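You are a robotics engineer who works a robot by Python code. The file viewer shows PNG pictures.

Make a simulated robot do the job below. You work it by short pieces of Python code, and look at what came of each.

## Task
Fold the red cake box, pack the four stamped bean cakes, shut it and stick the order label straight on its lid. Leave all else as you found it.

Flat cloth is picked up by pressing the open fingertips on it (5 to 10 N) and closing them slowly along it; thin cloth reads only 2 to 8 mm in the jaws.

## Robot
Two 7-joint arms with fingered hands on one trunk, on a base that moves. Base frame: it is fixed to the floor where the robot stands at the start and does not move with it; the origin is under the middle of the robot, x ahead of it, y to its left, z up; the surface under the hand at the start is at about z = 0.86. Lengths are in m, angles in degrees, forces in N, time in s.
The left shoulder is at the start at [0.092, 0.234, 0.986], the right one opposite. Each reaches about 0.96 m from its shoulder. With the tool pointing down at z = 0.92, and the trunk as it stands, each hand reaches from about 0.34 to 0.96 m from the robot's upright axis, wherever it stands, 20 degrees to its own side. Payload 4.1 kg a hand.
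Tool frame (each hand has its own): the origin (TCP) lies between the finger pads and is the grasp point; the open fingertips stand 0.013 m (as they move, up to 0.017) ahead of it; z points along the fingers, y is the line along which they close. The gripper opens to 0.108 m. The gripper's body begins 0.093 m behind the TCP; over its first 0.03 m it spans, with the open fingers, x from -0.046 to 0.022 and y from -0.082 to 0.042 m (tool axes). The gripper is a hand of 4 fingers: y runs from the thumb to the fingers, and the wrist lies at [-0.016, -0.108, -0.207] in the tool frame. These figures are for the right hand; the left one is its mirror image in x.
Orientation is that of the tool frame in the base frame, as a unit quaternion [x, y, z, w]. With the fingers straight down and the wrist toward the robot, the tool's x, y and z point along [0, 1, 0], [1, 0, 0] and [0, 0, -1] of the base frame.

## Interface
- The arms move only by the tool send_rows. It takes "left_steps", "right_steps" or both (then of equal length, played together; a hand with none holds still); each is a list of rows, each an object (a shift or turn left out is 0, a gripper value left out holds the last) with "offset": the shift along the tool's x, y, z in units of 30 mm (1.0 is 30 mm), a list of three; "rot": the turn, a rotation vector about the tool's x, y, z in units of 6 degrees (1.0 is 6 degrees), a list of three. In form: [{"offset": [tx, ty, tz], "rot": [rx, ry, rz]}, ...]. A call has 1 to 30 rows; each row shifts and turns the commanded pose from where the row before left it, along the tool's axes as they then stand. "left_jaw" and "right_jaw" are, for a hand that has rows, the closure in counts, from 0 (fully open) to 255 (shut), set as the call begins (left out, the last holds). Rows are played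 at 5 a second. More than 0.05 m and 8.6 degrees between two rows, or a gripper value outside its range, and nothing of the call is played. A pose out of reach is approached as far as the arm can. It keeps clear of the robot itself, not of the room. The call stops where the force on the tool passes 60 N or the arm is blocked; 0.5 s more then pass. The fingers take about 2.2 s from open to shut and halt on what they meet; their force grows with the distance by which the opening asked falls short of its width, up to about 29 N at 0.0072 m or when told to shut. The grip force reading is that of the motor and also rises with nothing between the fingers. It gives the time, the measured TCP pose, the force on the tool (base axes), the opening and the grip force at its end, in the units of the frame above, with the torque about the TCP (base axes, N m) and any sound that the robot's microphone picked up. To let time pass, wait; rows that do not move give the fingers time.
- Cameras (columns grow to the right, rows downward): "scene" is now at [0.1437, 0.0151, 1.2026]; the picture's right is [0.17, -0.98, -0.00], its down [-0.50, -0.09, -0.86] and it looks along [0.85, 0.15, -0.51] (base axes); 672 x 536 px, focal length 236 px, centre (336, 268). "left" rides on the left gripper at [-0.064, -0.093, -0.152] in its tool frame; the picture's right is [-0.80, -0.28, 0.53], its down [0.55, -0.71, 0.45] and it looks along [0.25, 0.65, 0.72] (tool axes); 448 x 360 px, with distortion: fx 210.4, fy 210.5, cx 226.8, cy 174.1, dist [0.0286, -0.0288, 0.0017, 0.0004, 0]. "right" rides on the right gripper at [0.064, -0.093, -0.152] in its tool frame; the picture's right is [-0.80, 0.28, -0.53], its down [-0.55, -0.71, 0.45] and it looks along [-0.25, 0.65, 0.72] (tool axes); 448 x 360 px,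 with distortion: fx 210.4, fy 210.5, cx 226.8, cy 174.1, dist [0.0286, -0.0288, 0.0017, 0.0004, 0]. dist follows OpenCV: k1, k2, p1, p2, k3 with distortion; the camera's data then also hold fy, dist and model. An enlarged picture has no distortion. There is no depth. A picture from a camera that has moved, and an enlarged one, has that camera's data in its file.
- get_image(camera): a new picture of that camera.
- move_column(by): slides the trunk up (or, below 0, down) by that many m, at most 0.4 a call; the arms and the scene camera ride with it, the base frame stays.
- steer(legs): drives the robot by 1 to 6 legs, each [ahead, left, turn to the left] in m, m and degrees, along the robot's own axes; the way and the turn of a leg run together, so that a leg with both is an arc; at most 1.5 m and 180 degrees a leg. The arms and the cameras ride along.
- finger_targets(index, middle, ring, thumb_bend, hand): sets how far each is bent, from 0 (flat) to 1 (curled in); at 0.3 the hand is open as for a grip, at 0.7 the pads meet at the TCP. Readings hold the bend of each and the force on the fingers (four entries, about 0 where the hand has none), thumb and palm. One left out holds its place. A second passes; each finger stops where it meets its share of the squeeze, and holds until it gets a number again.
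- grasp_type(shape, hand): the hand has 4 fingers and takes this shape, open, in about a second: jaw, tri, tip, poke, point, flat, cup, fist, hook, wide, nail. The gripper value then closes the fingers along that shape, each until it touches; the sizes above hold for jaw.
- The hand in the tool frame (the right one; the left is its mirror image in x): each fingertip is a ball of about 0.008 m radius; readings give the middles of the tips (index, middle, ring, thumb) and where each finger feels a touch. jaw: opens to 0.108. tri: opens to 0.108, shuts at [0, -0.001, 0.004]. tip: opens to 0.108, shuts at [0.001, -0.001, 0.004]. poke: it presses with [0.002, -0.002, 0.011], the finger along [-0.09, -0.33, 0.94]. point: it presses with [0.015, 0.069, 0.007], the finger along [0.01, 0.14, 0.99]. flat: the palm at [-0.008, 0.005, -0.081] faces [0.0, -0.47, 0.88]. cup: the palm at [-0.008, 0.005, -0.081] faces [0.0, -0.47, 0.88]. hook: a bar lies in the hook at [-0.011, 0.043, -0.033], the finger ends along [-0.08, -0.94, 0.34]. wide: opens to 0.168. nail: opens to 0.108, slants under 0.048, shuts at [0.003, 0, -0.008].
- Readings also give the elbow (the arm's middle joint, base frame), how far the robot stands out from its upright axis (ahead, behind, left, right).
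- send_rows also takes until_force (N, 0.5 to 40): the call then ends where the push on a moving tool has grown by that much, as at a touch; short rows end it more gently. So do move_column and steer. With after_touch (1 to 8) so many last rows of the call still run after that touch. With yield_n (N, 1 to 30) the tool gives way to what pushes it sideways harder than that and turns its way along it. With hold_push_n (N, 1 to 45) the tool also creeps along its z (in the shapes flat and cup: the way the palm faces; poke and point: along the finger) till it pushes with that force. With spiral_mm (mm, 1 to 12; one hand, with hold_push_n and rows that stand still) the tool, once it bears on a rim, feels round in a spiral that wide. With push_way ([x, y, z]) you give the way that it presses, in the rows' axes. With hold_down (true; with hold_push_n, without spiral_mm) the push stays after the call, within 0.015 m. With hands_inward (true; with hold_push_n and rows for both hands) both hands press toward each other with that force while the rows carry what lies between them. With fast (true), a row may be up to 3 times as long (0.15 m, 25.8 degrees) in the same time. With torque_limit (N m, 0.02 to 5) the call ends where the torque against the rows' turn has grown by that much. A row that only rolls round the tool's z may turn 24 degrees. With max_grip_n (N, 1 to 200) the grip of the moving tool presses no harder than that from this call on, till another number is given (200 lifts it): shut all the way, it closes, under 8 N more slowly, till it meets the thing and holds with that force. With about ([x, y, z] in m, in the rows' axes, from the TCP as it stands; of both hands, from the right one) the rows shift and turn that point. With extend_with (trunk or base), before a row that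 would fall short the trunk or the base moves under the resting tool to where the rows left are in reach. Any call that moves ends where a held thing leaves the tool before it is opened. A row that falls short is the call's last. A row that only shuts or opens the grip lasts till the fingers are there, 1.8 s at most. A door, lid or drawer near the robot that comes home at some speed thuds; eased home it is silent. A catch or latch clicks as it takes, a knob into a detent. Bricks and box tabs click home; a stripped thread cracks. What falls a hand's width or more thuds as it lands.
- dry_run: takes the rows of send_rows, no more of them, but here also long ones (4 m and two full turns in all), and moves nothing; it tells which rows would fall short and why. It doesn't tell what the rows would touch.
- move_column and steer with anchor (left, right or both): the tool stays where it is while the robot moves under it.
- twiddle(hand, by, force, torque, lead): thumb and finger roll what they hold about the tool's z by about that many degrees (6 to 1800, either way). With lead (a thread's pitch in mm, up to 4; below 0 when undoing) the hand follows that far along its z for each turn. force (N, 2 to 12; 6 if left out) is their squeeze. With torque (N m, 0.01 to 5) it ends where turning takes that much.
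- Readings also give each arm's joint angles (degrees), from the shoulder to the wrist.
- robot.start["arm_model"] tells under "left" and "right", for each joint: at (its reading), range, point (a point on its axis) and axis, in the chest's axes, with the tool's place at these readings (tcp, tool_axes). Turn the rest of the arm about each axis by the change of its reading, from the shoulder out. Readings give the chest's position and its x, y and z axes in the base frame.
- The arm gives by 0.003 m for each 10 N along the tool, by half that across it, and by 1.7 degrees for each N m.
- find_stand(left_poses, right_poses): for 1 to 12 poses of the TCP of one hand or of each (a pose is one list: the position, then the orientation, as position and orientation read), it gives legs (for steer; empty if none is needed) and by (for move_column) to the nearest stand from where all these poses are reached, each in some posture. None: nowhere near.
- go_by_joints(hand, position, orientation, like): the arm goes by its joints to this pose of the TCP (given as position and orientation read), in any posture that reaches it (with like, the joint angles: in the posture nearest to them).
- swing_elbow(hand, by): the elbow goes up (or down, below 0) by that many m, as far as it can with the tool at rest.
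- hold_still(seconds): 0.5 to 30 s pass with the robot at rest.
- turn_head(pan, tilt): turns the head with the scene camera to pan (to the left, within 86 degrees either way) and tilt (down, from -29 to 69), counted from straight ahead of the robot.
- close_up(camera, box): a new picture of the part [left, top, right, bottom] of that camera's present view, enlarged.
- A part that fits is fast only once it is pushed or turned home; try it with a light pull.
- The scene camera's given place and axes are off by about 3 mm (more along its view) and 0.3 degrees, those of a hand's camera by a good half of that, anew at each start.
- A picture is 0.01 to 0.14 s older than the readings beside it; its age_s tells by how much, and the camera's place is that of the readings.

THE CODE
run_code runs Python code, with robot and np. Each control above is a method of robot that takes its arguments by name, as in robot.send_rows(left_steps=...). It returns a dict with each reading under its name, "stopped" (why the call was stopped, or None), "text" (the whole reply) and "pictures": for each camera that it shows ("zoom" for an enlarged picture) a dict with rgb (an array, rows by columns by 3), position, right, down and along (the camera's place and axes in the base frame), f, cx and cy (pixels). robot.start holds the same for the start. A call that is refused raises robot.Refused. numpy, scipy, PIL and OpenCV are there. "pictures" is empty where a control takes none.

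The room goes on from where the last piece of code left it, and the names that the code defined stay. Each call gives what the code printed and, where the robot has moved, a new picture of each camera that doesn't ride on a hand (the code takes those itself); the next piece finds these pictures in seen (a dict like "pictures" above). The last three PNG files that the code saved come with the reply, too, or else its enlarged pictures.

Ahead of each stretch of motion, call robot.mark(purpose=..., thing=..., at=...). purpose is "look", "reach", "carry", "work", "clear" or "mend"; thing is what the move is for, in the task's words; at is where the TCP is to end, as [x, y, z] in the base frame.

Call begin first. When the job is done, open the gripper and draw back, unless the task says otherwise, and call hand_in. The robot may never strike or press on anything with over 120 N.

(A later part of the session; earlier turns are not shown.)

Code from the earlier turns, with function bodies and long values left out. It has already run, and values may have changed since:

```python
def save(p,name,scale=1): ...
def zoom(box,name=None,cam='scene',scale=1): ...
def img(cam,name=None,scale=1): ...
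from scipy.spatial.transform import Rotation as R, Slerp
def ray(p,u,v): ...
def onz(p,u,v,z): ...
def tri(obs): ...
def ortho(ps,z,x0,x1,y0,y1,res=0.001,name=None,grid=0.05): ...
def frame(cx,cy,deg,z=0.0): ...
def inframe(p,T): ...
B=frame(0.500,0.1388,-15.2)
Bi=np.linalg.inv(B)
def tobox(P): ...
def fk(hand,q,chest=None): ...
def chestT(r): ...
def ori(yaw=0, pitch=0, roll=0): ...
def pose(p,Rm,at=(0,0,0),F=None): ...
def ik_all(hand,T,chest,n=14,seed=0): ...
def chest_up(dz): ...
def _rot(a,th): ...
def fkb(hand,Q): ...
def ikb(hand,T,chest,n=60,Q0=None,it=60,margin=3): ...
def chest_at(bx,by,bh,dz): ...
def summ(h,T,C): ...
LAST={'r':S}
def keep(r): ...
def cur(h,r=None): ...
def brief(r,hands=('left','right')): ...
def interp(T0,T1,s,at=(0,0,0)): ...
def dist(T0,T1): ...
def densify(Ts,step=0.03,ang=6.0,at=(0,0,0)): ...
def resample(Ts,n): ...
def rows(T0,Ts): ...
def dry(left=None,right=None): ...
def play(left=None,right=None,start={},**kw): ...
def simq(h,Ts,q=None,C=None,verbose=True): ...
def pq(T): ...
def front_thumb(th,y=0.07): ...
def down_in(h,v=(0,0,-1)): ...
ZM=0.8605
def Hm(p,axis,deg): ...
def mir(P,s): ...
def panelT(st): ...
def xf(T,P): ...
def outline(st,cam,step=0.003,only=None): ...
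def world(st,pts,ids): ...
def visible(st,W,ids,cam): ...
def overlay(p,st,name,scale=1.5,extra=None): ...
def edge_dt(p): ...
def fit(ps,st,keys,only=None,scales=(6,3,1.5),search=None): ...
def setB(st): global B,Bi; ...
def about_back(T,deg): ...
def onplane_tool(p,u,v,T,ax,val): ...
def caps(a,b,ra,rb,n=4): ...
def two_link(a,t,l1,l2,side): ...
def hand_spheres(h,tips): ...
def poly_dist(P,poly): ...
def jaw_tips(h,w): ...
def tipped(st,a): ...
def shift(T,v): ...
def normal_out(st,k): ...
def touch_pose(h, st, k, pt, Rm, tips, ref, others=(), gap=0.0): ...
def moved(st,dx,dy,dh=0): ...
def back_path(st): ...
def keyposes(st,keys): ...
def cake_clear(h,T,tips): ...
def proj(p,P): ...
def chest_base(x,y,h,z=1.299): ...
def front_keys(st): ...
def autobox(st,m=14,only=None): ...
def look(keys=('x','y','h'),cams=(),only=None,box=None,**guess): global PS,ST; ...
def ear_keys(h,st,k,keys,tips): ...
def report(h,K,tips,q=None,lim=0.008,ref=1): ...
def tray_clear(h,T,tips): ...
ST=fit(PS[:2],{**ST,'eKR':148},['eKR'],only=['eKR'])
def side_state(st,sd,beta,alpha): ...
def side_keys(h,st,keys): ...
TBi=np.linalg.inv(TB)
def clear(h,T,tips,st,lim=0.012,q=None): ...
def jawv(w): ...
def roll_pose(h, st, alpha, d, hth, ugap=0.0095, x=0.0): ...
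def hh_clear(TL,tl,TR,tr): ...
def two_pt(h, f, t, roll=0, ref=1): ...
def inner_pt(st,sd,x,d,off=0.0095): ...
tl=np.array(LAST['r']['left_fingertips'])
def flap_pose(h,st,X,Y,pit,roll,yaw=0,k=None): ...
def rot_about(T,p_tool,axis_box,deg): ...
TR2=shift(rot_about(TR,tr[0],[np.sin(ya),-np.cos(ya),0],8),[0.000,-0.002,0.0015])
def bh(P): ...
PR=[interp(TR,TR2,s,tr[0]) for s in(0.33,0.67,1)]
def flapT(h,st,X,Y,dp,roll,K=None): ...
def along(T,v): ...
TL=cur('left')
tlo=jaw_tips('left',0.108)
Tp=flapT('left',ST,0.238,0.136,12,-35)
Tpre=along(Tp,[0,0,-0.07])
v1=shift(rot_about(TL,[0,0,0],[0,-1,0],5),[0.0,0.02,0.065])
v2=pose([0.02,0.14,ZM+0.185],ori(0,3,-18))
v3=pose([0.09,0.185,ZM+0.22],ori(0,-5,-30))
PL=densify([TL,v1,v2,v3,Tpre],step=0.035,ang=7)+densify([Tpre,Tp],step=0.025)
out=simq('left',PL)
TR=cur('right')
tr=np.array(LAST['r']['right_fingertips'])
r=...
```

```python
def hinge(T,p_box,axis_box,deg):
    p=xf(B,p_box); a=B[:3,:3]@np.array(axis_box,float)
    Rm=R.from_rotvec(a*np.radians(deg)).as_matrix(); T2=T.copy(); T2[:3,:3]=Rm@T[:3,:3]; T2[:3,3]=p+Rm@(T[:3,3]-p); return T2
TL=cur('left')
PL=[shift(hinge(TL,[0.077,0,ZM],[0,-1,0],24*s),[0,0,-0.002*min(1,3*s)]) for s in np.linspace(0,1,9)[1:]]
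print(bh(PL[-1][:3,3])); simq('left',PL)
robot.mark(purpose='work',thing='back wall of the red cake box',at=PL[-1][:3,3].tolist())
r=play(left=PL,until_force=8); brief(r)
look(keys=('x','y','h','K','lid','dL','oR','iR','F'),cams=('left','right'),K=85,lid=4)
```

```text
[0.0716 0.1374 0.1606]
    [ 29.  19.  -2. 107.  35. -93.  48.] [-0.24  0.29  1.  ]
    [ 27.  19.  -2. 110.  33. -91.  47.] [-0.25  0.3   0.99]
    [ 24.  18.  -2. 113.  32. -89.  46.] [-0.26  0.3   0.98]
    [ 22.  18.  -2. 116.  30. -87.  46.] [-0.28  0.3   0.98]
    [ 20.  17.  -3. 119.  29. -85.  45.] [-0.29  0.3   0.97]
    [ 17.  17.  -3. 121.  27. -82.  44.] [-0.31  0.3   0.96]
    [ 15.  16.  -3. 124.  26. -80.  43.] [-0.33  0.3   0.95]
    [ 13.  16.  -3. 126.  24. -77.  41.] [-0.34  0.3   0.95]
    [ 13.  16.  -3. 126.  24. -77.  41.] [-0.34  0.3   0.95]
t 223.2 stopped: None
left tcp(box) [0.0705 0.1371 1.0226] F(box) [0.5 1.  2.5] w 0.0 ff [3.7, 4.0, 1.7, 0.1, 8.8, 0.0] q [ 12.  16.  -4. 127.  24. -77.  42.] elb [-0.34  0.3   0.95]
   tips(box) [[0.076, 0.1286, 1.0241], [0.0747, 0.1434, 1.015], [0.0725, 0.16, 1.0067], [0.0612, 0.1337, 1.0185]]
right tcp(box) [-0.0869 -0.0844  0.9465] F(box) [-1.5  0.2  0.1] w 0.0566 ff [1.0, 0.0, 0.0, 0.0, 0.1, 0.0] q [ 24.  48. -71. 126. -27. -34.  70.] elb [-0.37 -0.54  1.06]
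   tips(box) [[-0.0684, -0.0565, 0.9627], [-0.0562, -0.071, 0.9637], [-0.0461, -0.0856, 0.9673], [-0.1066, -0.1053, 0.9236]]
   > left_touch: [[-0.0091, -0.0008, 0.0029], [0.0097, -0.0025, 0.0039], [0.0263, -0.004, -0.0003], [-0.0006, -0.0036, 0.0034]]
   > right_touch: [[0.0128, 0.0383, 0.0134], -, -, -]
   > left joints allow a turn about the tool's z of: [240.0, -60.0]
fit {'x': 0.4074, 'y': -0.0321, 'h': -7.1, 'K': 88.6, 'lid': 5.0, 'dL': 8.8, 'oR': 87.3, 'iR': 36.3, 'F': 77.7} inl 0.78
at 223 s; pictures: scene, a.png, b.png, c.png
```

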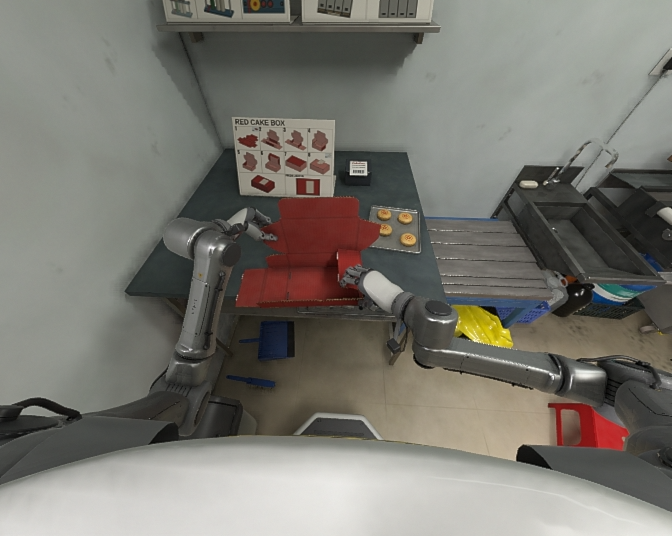

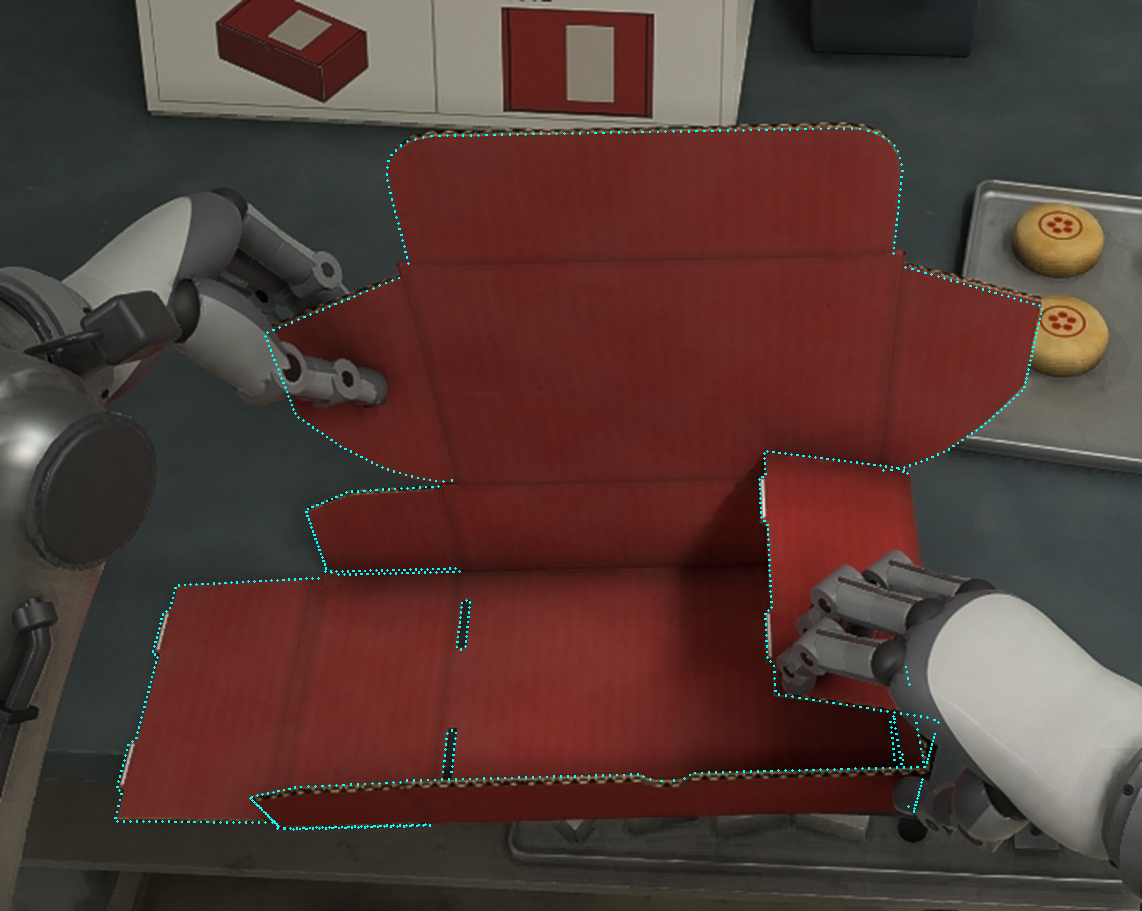

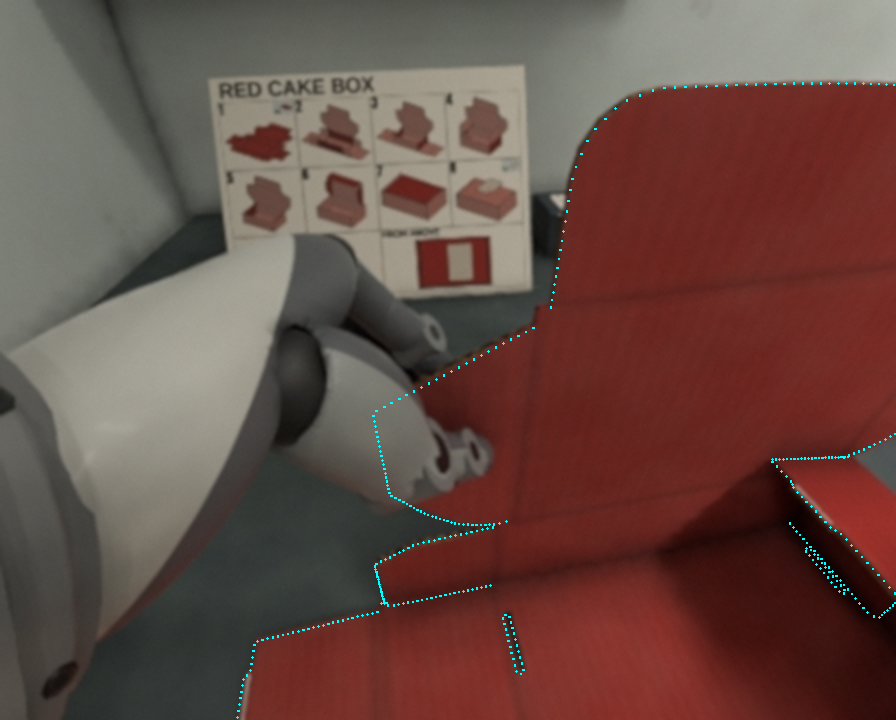

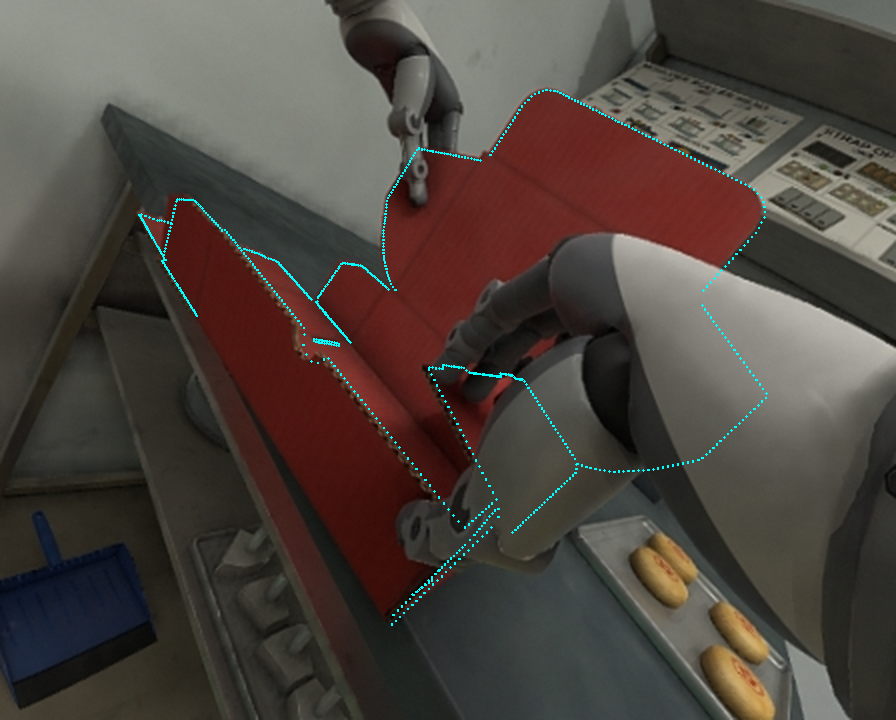

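```python
def jaw_tips(h,w):
    s=w/0.108; o=np.array([[0.009,0.061,0.004],[-0.01,0.062,0.004],[-0.028,0.062,0],[-0.007,-0.061,0.002]]); c=np.array([[0.009,0.008,0.004],[-0.01,0.008,0.004],[-0.028,0.008,0],[0.001,-0.009,0.003]])
    t=c+(o-c)*s; t[:,2]+=0.0012*4*s*(1-s)
    return t*([1,1,1] if h=='right' else [-1,1,1])
TR=cur('right'); tr=np.array(LAST['r']['right_fingertips']); print(bh(xf(TR,tr)))
w=0.046; tj=jaw_tips('right',w)
KC=[]
for a,f,t in((80,(-0.051,-0.068,0.098),(-0.0915,-0.100,0.062)),(92,(-0.049,-0.065,0.086),(-0.0905,-0.100,0.056)),(107,(-0.047,-0.064,0.072),(-0.0905,-0.100,0.048)),(122,(-0.046,-0.066,0.058),(-0.0905,-0.102,0.040))):
    T,w_,yaw,pit=two_pt('right',f,t); T=pose(np.array(t)+[0,0,ZM],ori(yaw,pit),at=tj[3]); KC.append(T)
    print(a,round(w_,3),round(yaw),round(pit),bh(xf(T,tj)).tolist(),clear('right',T,tj,{**side_state(ST,'R',90,a),'F':89},0.006))
PC=densify([TR]+KC,step=0.006,ang=3); print(len(PC)); simq('right',PC);
```

```text
[[-0.0674 -0.0556  0.1022]
 [-0.0552 -0.0702  0.1032]
 [-0.0452 -0.0848  0.1068]
 [-0.1057 -0.1044  0.0631]]
80 0.046 47 36 [[-0.0652, -0.0554, 0.0976], [-0.0512, -0.0682, 0.0978], [-0.0397, -0.0823, 0.101], [-0.0915, -0.1, 0.062]] [(-1, 'iR', 'index tip'), (1, 'iR', 'middle tip'), (4, 'F', 'thumb tip')]
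92 0.045 48 30 [[-0.0631, -0.0522, 0.0861], [-0.0487, -0.0646, 0.0863], [-0.0366, -0.0781, 0.0898], [-0.0905, -0.1, 0.056]] [(0, 'iR', 'index tip'), (0, 'iR', 'middle tip'), (3, 'F', 'thumb tip'), (3, 'iR', 'ring tip')]
107 0.045 47 25 [[-0.0605, -0.0505, 0.0723], [-0.0463, -0.0631, 0.0725], [-0.0341, -0.0765, 0.0762], [-0.0905, -0.1, 0.048]] [(-1, 'iR', 'ring tip'), (0, 'iR', 'middle tip'), (3, 'F', 'thumb tip'), (3, 'iR', 'index tip')]
122 0.043 47 19 [[-0.0585, -0.0513, 0.0587], [-0.0444, -0.064, 0.0588], [-0.0322, -0.0773, 0.0626], [-0.0905, -0.102, 0.04]] [(-3, 'iR', 'ring tip'), (1, 'iR', 'middle tip'), (3, 'F', 'thumb tip'), (4, 'iR', 'ring')]
10
    [ 23.  48. -70. 123. -27. -30.  71.] [-0.37 -0.54  1.06]
    [ 23.  49. -69. 122. -28. -26.  71.] [-0.38 -0.54  1.06]
    [ 23.  49. -68. 121. -28. -22.  71.] [-0.38 -0.54  1.06]
    [ 26.  50. -71. 121. -26. -24.  71.] [-0.36 -0.54  1.07]
    [ 29.  50. -73. 121. -23. -26.  71.] [-0.35 -0.54  1.08]
    [ 32.  51. -76. 122. -20. -27.  70.] [-0.34 -0.54  1.09]
    [ 35.  51. -79. 122. -17. -30.  70.] [-0.32 -0.54  1.1 ]
    [ 38.  51. -82. 123. -13. -33.  69.] [-0.3  -0.54  1.11]
    [ 41.  51. -84. 123. -10. -36.  69.] [-0.29 -0.54  1.12]
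    [ 44.  50. -86. 123.  -6. -38.  68.] [-0.28 -0.53  1.13]
    [ 44.  50. -86. 123.  -6. -38.  68.] [-0.28 -0.53  1.13]
at 223 s; pictures: none, as the robot has not moved
```

```python
robot.mark(purpose='work',thing='right inner wall of the red cake box',at=PC[-1][:3,3].tolist())
r=play(right=PC,right_jaw=jawv(0.046),until_force=7); brief(r)
look(keys=('x','y','h','K','lid','oR','iR','F'),cams=('left','right'),sR=55,iR=55,F=86)
```

```text
t 224.7 stopped: stopped in row 6 (right hand): the held thing left the tool; the commanded pose is now the measured one
left tcp(box) [0.0706 0.137  1.0245] F(box) [ 0.8 -0.9  0.1] w 0.0 ff [4.2, 4.0, 1.1, 0.0, 9.0, 0.0] q [ 12.  16.  -4. 126.  24. -77.  42.] elb [-0.34  0.3   0.95]
   tips(box) [[0.0761, 0.1285, 1.026], [0.0748, 0.1433, 1.0169], [0.073, 0.1602, 1.0087], [0.0603, 0.1334, 1.0202]]
right tcp(box) [-0.0795 -0.079   0.9493] F(box) [-2.2  3.6 14.4] w 0.0414 ff [0.0, 1.0, 0.1, 0.0, 14.5, 0.0] q [ 25.  50. -70. 122. -26. -24.  70.] elb [-0.37 -0.54  1.07]
   tips(box) [[-0.0684, -0.053, 0.9635], [-0.0518, -0.0635, 0.9643], [-0.0417, -0.0796, 0.9679], [-0.0894, -0.0897, 0.9383]]
   > left_touch: [[-0.0079, -0.0014, 0.0026], [0.0087, -0.0021, 0.0034], [0.0271, -0.0043, 0.0002], [-0.0003, -0.005, 0.0043]]
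   > right_touch: [-, [-0.0053, 0.0319, 0.0146], -, [-0.006, -0.0182, 0.0108]]
   > right joints allow a turn about the tool's z of: [120.0, -300.0]
   > stopped in row 6 (right hand): the held thing left the tool; the commanded pose is now the measured one
fit {'x': 0.4165, 'y': -0.0382, 'h': -2.3, 'K': 88.5, 'lid': 4.5, 'oR': 88.1, 'iR': 20.4, 'F': 73.5} inl 0.72
at 225 s; pictures: scene, a.png, b.png, c.png
```

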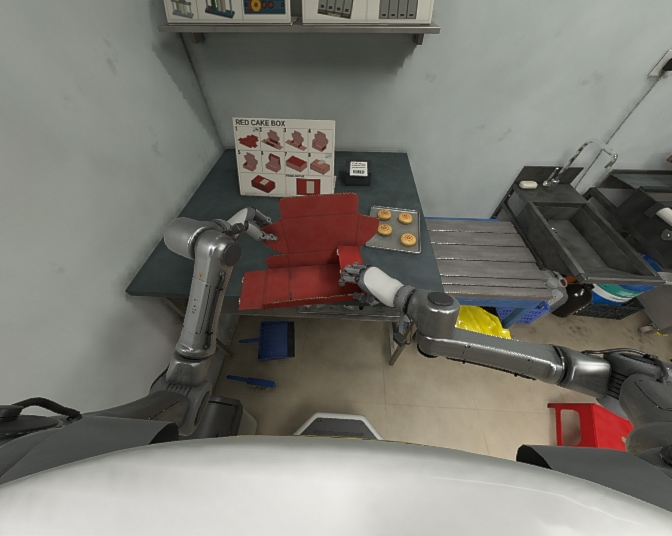

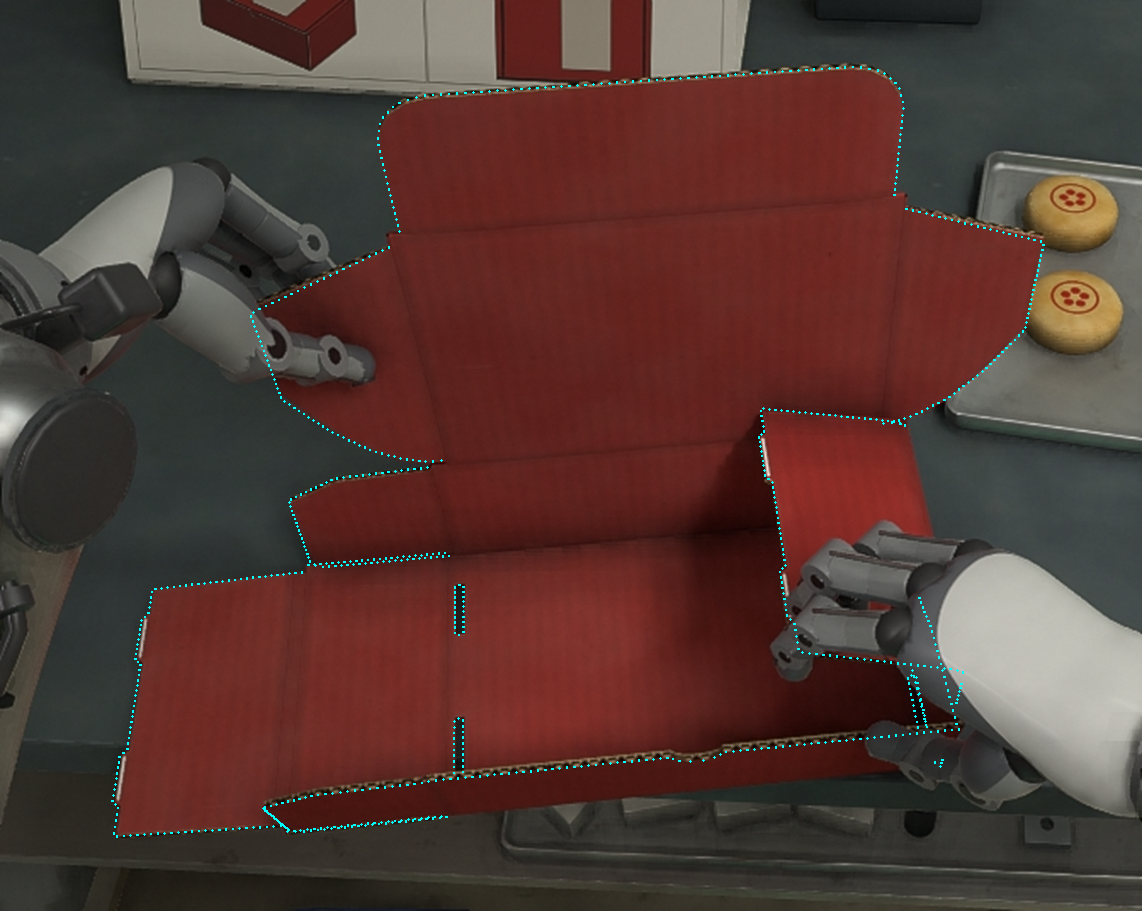

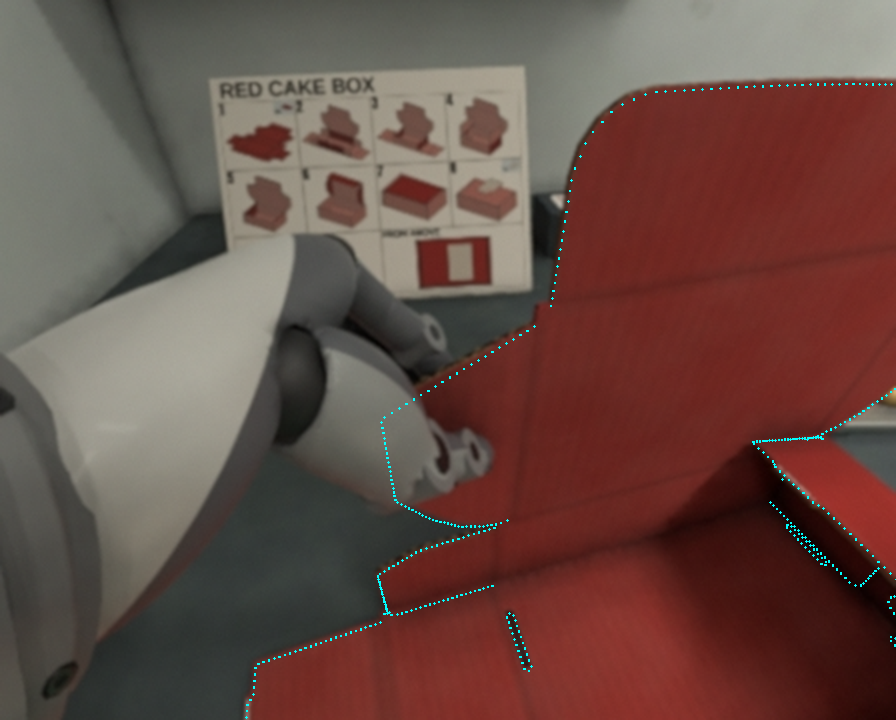

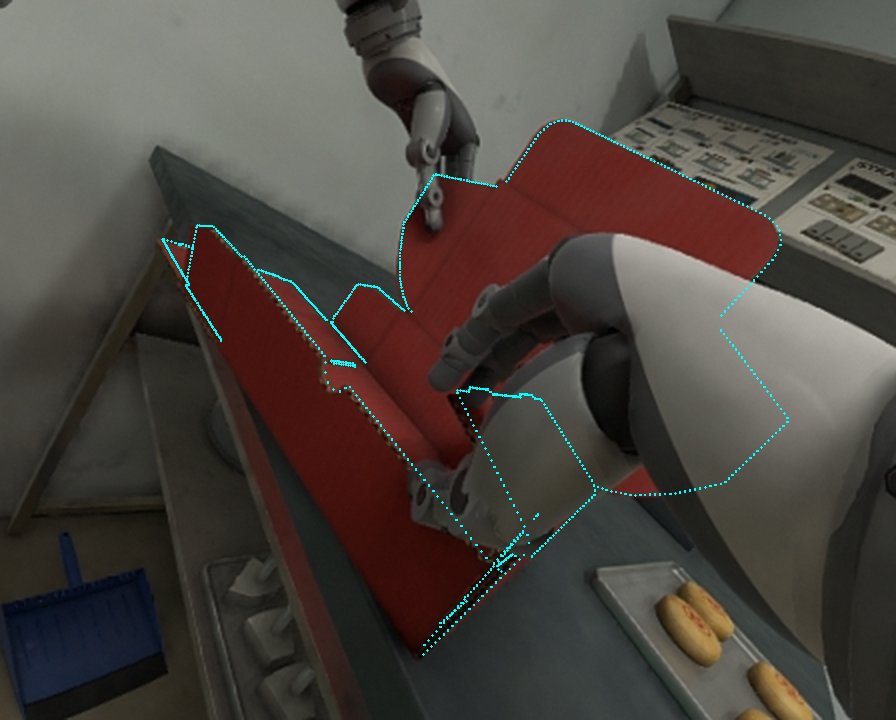

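```python
r=LAST['r']; print(r['right_bend'],r['right_fingertips'],r['right_touch'],r['right_wrist_torque'],r['right_gripper_force'])
TR=cur('right'); tr=np.array(r['right_fingertips']); print(bh(xf(TR,tr)))
tc=np.array([-0.006,-0.0182,0.0108]); print('contact',bh(xf(TR,tc)),'n',(Bi[:3,:3]@TR[:3,:3]@(tr[3]-tc)).round(4))
Rb=Bi[:3,:3]@TR[:3,:3]; print('y axis',Rb[:,1].round(2),'z',Rb[:,2].round(2))
zz=zoom([150,110,330,290],'a.png',cam='right',scale=2)
z3=zoom([325,240,395,320],'b.png',scale=1.3)
print(xf(TBi,xf(B,np.array([[-0.077,-0.118,ZM],[-0.077,-0.08,ZM],[-0.077,0.118,ZM],[-0.077,0.27,ZM]]))).round(3))
```

```text
[0.53, 0.51, 0.53, 0.58] [[0.0096, 0.0298, 0.0039], [-0.0097, 0.0333, 0.0054], [-0.0281, 0.0314, -0.0004], [-0.0001, -0.0183, 0.0004]] [None, [-0.0053, 0.0319, 0.0146], None, [-0.006, -0.0182, 0.0108]] [0.0, 0.1, -0.04] 0.1
[[-0.0819 -0.0414  0.103 ]
 [-0.0662 -0.0531  0.1038]
 [-0.0575 -0.0701  0.1074]
 [-0.1059 -0.0762  0.0778]]
contact [-0.0974 -0.0765  0.0694] n [-0.0085  0.0002  0.0084]
y axis [0.6  0.55 0.58] z [ 0.43  0.39 -0.81]
[[ 0.011 -0.111  0.86 ]
 [ 0.005 -0.074  0.86 ]
 [-0.028  0.122  0.86 ]
 [-0.054  0.271  0.86 ]]
at 225 s; pictures: a.png, b.png
```

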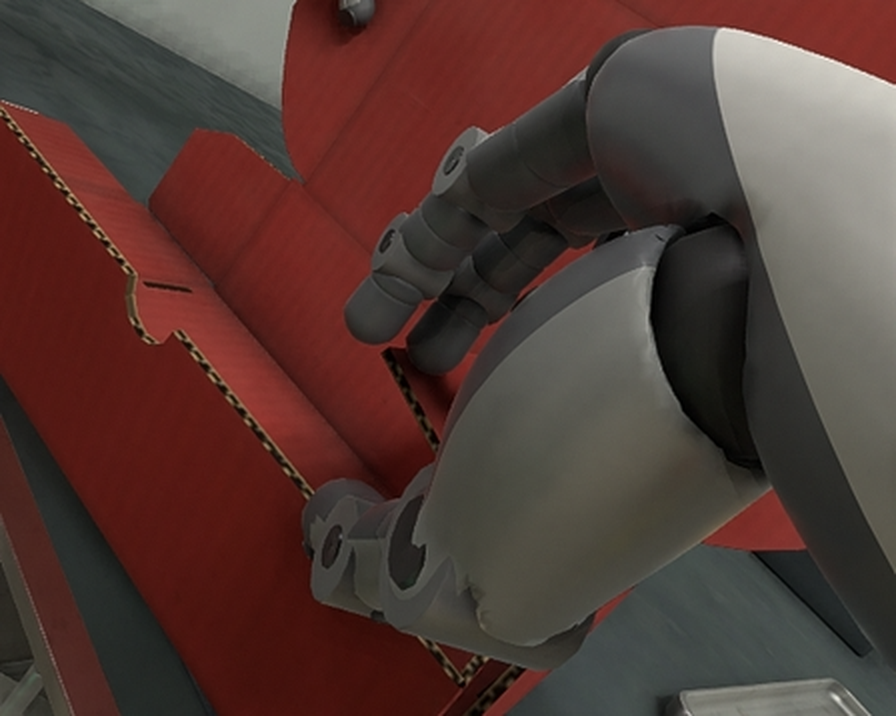

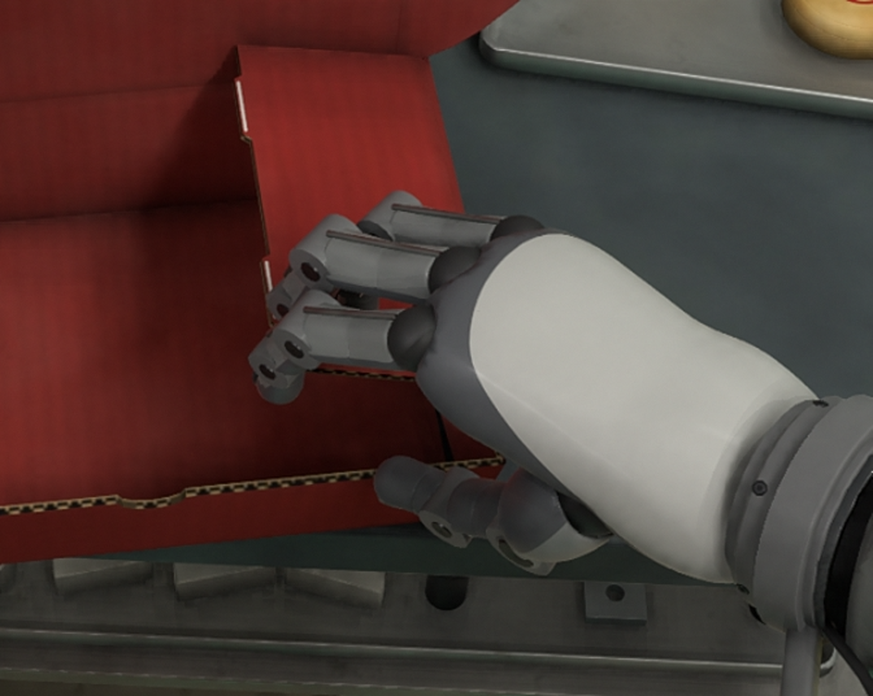

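```python
def rotc(T,p_tool,yaw=0,ry=0,rx=0):
    T=rot_about(T,p_tool,[0,0,1],yaw); T=rot_about(T,p_tool,[0,1,0],ry); return rot_about(T,p_tool,[1,0,0],rx)
TR=cur('right')
PA=[rotc(TR,tc,-14*s,12*s) for s in(0.25,0.5,0.75,1)]
print(bh(xf(PA[-1],tr))); simq('right',PA)
robot.mark(purpose='work',thing='right inner wall of the red cake box',at=PA[-1][:3,3].tolist())
r=play(right=PA,until_force=8); brief(r); print(r['right_bend'],r['right_fingertips'])
look(keys=('x','y','h','K','lid','oR','iR','F'),cams=('left','right'),sR=40,iR=40)
```

```text
[[-0.0674 -0.0461  0.0974]
 [-0.0551 -0.0614  0.0956]
 [-0.0501 -0.0799  0.0982]
 [-0.1036 -0.0742  0.0793]]
    [ 27.  49. -71. 123. -23. -30.  72.] [-0.41 -0.5   1.07]
    [ 29.  48. -73. 125. -20. -36.  72.] [-0.4  -0.49  1.07]
    [ 30.  48. -74. 126. -17. -43.  73.] [-0.39 -0.49  1.07]
    [ 32.  47. -75. 128. -13. -49.  74.] [-0.38 -0.49  1.07]
    [ 32.  47. -75. 128. -13. -49.  74.] [-0.38 -0.49  1.07]
t 226.3 stopped: None
left tcp(box) [0.0745 0.1364 1.0234] F(box) [ 0.4 -0.2  1. ] w 0.0 ff [4.2, 3.7, 1.0, 0.0, 8.6, 0.0] q [ 12.  16.  -4. 126.  24. -77.  42.] elb [-0.32  0.33  0.95]
   tips(box) [[0.0793, 0.1274, 1.0249], [0.0792, 0.1423, 1.0158], [0.0778, 0.1593, 1.0077], [0.064, 0.1337, 1.0191]]
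right tcp(box) [-0.0873 -0.0699  0.9435] F(box) [-0.5  2.7  7.7] w 0.0464 ff [0.0, 6.8, 0.0, 0.0, 0.0, 0.1] q [ 31.  46. -74. 128. -14. -49.  73.] elb [-0.38 -0.49  1.07]
   tips(box) [[-0.0662, -0.0487, 0.9534], [-0.0568, -0.0641, 0.9522], [-0.0486, -0.0823, 0.9544], [-0.1105, -0.0835, 0.9271]]
   > left_touch: [[-0.0089, 0.0004, 0.0028], [0.0084, -0.0029, 0.0033], [0.0268, -0.0052, -0.0005], [-0.0007, -0.0051, 0.0044]]
   > right_touch: [-, [-0.013, 0.03, 0.0132], -, -]
   > right joints allow a turn about the tool's z of: [90.0, -230.0]
[0.53, 0.53, 0.53, 0.53] [[0.0096, 0.0298, 0.0039], [-0.0085, 0.0309, 0.0039], [-0.0281, 0.0314, -0.0004], [-0.0026, -0.0312, 0.0033]]
fit {'x': 0.4194, 'y': -0.0412, 'h': -0.6, 'K': 87.3, 'lid': 6.1, 'oR': 88.3, 'iR': 49.9, 'F': 75.1} inl 0.74
at 226 s; pictures: scene, a.png, b.png, c.png
```

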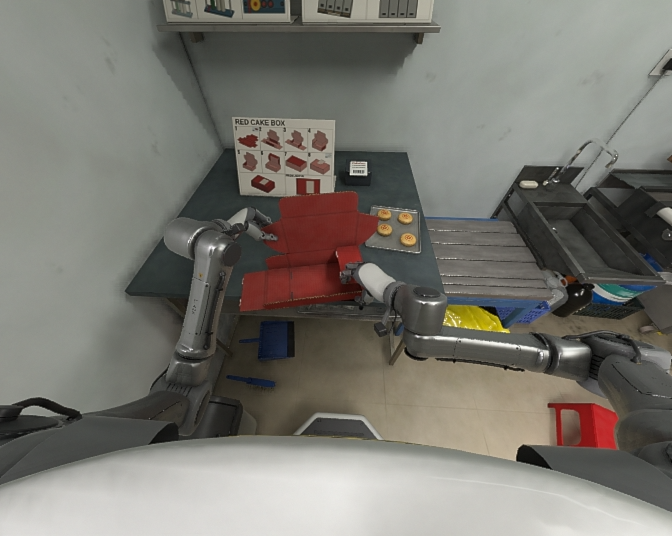

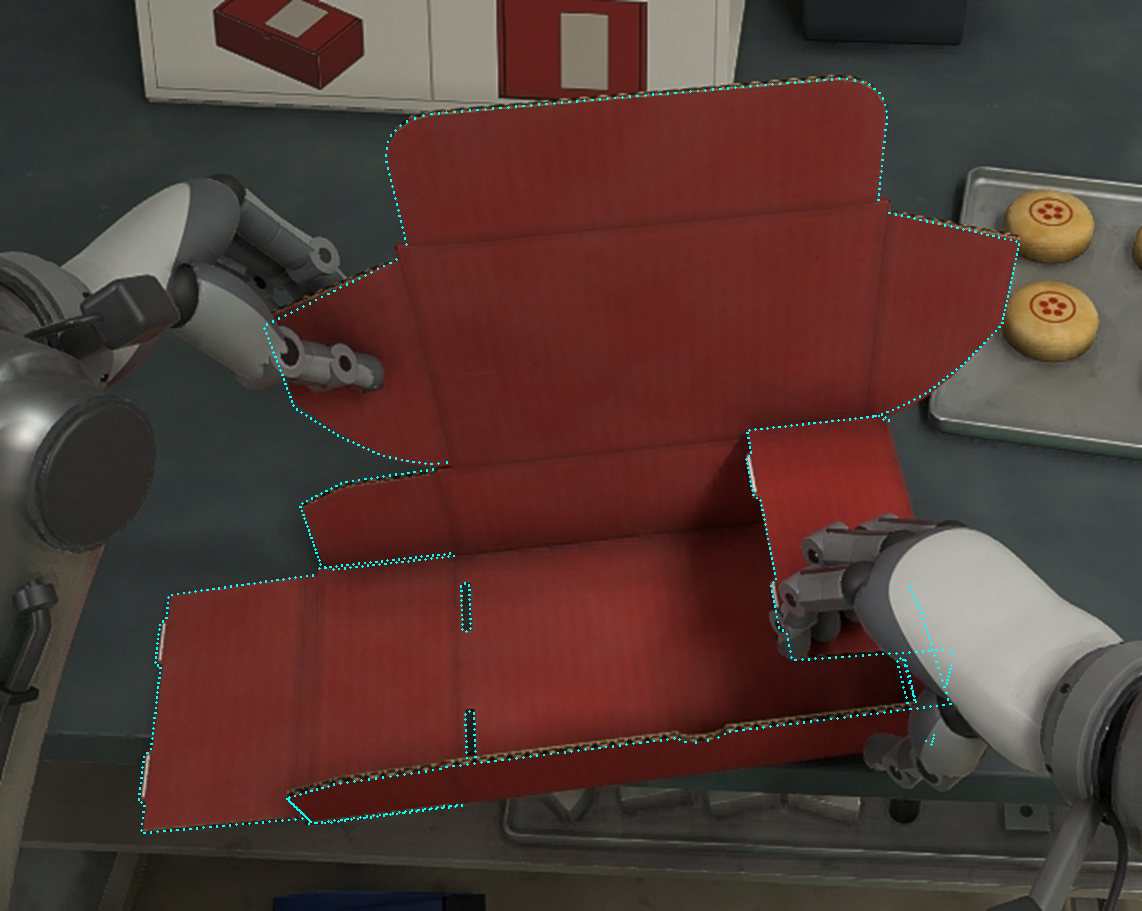

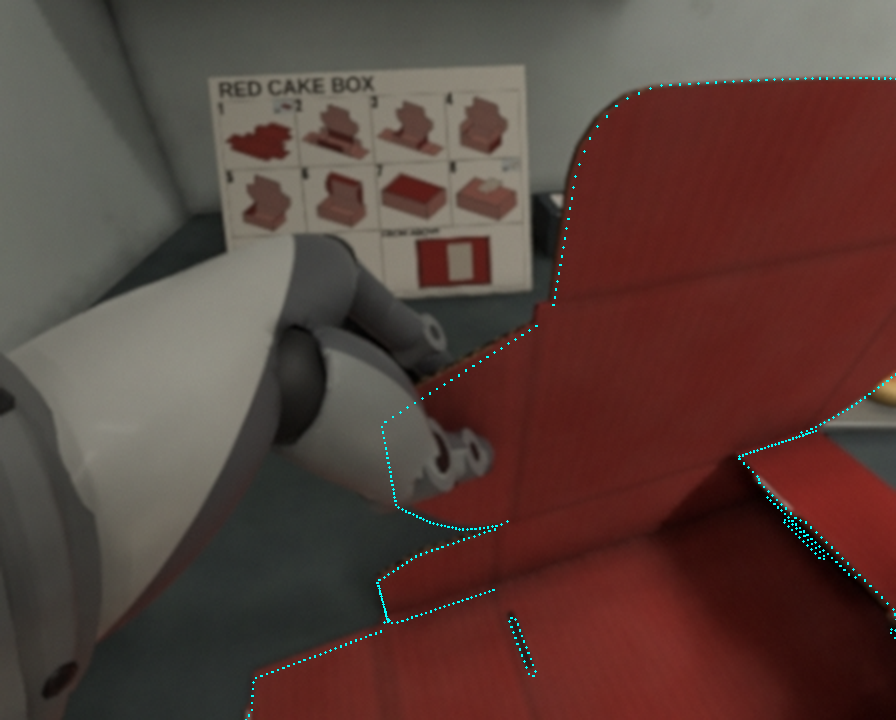

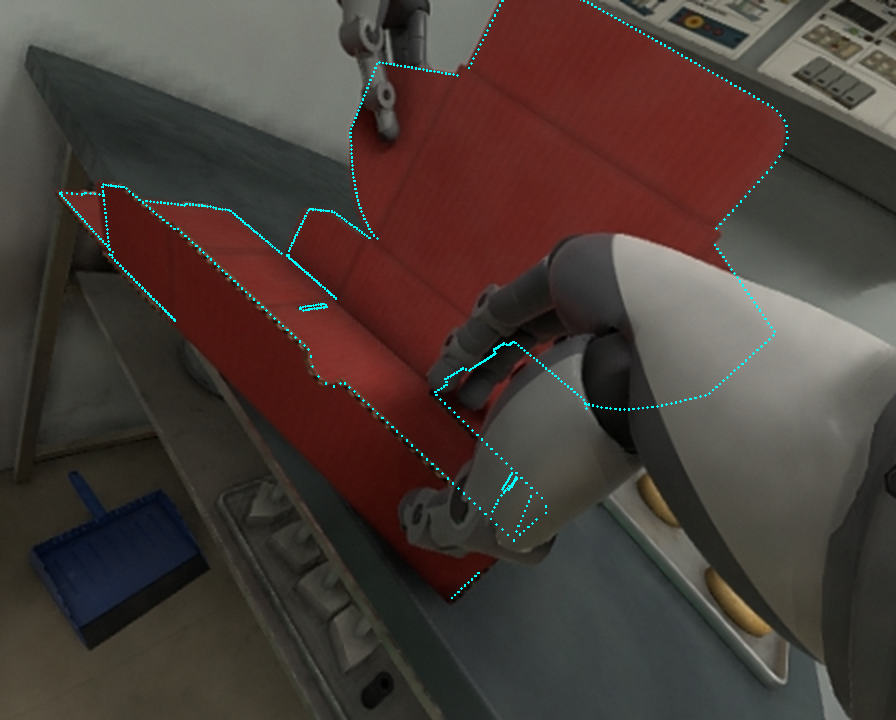

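```python
TR=cur('right'); tr=np.array(LAST['r']['right_fingertips']); print(bh(xf(TR,tr)))
Rb=Bi[:3,:3]@TR[:3,:3]; print('y axis',Rb[:,1].round(2),'z',Rb[:,2].round(2),'x',Rb[:,0].round(2))
tr2=tr.copy(); tr2[0]=[0.009,0.058,0.004]
for yaw,pit in((24,12),(26,14),(28,14),(24,18)):
    T=rot_about(TR,tr[1],[np.sin(np.radians(20)),-np.cos(np.radians(20)),0],pit); T=rot_about(T,tr[1],[0,0,1],yaw)
    print(yaw,pit,bh(xf(T,tr2)).tolist())
    for dz,a in((0,88),(-0.012,102),(-0.025,116)):
        print('     ',clear('right',shift(T,[0,0,dz]),tr2,{**side_state(ST,'R',89,a),'F':88},0.005))
```

```text
[[-0.0706 -0.0437  0.0929]
 [-0.0617 -0.0595  0.0917]
 [-0.054  -0.0779  0.0939]
 [-0.116  -0.0771  0.0666]]
y axis [0.83 0.37 0.42] z [ 0.34  0.26 -0.9 ] x [-0.44  0.89  0.09]
24 12 [[-0.0609, -0.0323, 0.1091], [-0.0617, -0.0595, 0.0917], [-0.0475, -0.0735, 0.0941], [-0.0994, -0.0932, 0.0553]]
      [(1, 'iR', 'middle tip'), (4, 'iR', 'ring tip')]
      [(2, 'iR', 'middle tip'), (2, 'iR', 'ring tip')]
      [(0, 'iR', 'ring tip'), (4, 'iR', 'middle tip')]
26 14 [[-0.0622, -0.0327, 0.1098], [-0.0617, -0.0595, 0.0917], [-0.0471, -0.0731, 0.0941], [-0.0973, -0.0936, 0.0536]]
      [(1, 'iR', 'middle tip'), (4, 'iR', 'ring tip')]
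      [(2, 'iR', 'middle tip'), (2, 'iR', 'ring tip')]
      [(0, 'iR', 'ring tip'), (4, 'iR', 'middle tip')]
28 14 [[-0.0632, -0.0328, 0.1098], [-0.0617, -0.0595, 0.0917], [-0.0467, -0.0726, 0.0941], [-0.0961, -0.0948, 0.0536]]
      [(1, 'iR', 'middle tip'), (4, 'iR', 'ring tip')]
      [(2, 'iR', 'middle tip'), (2, 'iR', 'ring tip')]
      [(0, 'iR', 'ring tip'), (4, 'iR', 'middle tip')]
24 18 [[-0.0622, -0.0337, 0.111], [-0.0617, -0.0595, 0.0917], [-0.0477, -0.0737, 0.0941], [-0.0965, -0.0904, 0.0502]]
      [(1, 'iR', 'middle tip'), (4, 'iR', 'ring tip')]
      [(2, 'iR', 'middle tip'), (2, 'iR', 'ring tip')]
      [(0, 'iR', 'ring tip'), (4, 'iR', 'middle tip')]
at 226 s; pictures: none, as the robot has not moved
```

```python
robot.mark(purpose='work',thing='right inner wall of the red cake box',at=shift(cur('right'),[0.008,-0.005,-0.025])[:3,3].tolist())
r=keep(robot.finger_targets(index=0.33,thumb_bend=0.565,hand='right')); brief(r,('right',))
TR=cur('right'); tr=np.array(r['right_fingertips']); th=bh(xf(TR,tr[3]))
def turn(s):
    T=rot_about(TR,tr[1],[np.sin(np.radians(20)),-np.cos(np.radians(20)),0],16*min(1,s*1.5)); return rot_about(T,tr[1],[0,0,1],26*s**1.3)
PA=[turn(s) for s in np.linspace(0,1,9)[1:]]
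print([bh(xf(T,tr[3])).tolist() for T in PA])
simq('right',PA);
```

```text
t 227.6 stopped: None
right tcp(box) [-0.0923 -0.0644  0.9439] F(box) [0.5 2.  7.4] w 0.0709 ff [0.1, 6.9, 0.1, 0.0, 0.0, 0.0] q [ 31.  47. -74. 128. -14. -49.  73.] elb [-0.4  -0.47  1.07]
   tips(box) [[-0.0456, -0.0351, 0.9647], [-0.0615, -0.0597, 0.9526], [-0.0539, -0.0781, 0.9548], [-0.1126, -0.0752, 0.9288]]
   > left_mean force: [0.16, -0.66, -0.36]
   > left_touch: [[-0.0092, -0.0013, 0.0031], [0.0091, -0.0027, 0.0022], [0.027, -0.0051, 0.0003], [0.0005, -0.0046, 0.0032]]
   > right_mean force: [-0.31, 2.22, 7.08]
   > right_touch: [-, [-0.0128, 0.0303, 0.0133], -, -]
[[-0.1108, -0.0762, 0.0656], [-0.1087, -0.0778, 0.0629], [-0.1063, -0.0795, 0.0603], [-0.1036, -0.0811, 0.0578], [-0.1006, -0.0827, 0.0553], [-0.0985, -0.0848, 0.0546], [-0.0967, -0.0873, 0.0546], [-0.0946, -0.0898, 0.0546]]
    [ 29.  47. -73. 126. -17. -43.  73.] [-0.41 -0.47  1.07]
    [ 26.  48. -71. 124. -21. -37.  74.] [-0.43 -0.48  1.06]
    [ 24.  48. -69. 121. -25. -29.  74.] [-0.44 -0.48  1.06]
    [ 21.  48. -66. 118. -28. -21.  74.] [-0.45 -0.48  1.05]
    [ 19.  47. -62. 115. -30. -12.  74.] [-0.47 -0.47  1.04]
    [ 19.  47. -60. 113. -30.  -5.  73.] [-0.46 -0.47  1.04]
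    [ 21.  48. -61. 111. -29.  -0.  73.] [-0.46 -0.48  1.05]
    [ 23.  49. -62. 109. -27.   5.  73.] [-0.44 -0.48  1.06]
    [ 23.  49. -62. 109. -27.   5.  73.] [-0.44 -0.48  1.06]
at 228 s; pictures: scene
```

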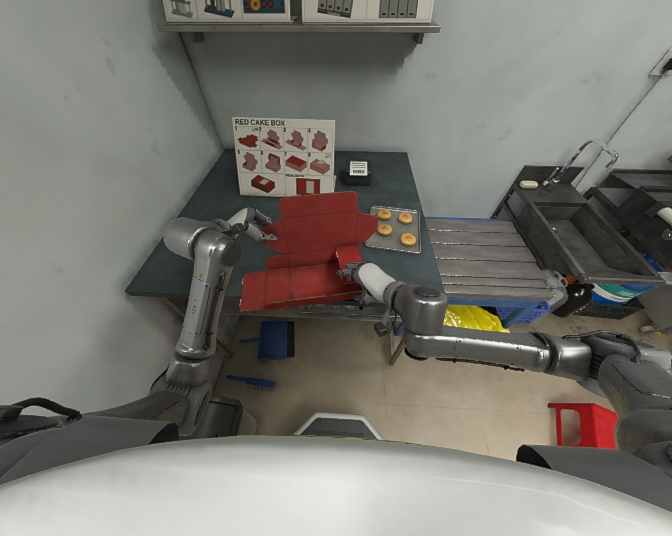

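```python
def turn(s):
    T=rot_about(TR,tr[1],[np.sin(np.radians(20)),-np.cos(np.radians(20)),0],16*min(1,s*1.5)); return rot_about(T,tr[1],[0,0,1],29*s**1.3)
PA=[turn(s) for s in np.linspace(0,1,11)[1:]]
pw=(PA[4][:3,:3].T@np.array([0,0,-1.])).tolist()
pw=(0.5*np.array(pw)+0.5*np.array(down_in('right'))).tolist()
r=play(right=PA,hold_push_n=7,push_way=pw); brief(r); print(r['right_bend'])
look(keys=('x','y','h','K','lid','oR','iR','F'),cams=('left','right'),sR=50,iR=50,F=84)
```

```text
t 230.1 stopped: None
left tcp(box) [0.0759 0.1366 1.0233] F(box) [0.4 1.4 0. ] w 0.0 ff [4.2, 3.8, 0.7, 0.1, 8.4, 0.0] q [ 12.  16.  -4. 127.  24. -77.  42.] elb [-0.32  0.34  0.95]
   tips(box) [[0.0804, 0.1275, 1.0248], [0.0808, 0.1424, 1.0157], [0.0799, 0.1594, 1.0076], [0.0652, 0.1342, 1.019]]
right tcp(box) [-0.0841 -0.0769  0.9338] F(box) [-0.6 -0.4  3.3] w 0.0699 ff [0.1, 2.8, 0.0, 0.0, 1.1, 0.1] q [ 24.  50. -63. 108. -24.   8.  70.] elb [-0.44 -0.49  1.07]
   tips(box) [[-0.0638, -0.0356, 0.9684], [-0.0617, -0.063, 0.9499], [-0.0466, -0.0737, 0.9528], [-0.0935, -0.0921, 0.913]]
   > left_touch: [[-0.0091, 0.0, 0.0027], [0.0088, -0.0027, 0.0032], [0.0265, -0.0042, -0.0001], [0.0004, -0.0048, 0.0045]]
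   > right_touch: [-, [-0.0153, 0.027, 0.012], -, [-0.0086, -0.0227, 0.0038]]
   > right joints allow a turn about the tool's z of: [140.0, -260.0]
[0.33, 0.55, 0.53, 0.52]
fit {'x': 0.4213, 'y': -0.0431, 'h': 0.9, 'K': 85.8, 'lid': 7.3, 'oR': 89.1, 'iR': 40.4, 'F': 79.8} inl 0.76
at 230 s; pictures: scene, a.png, b.png, c.png
```

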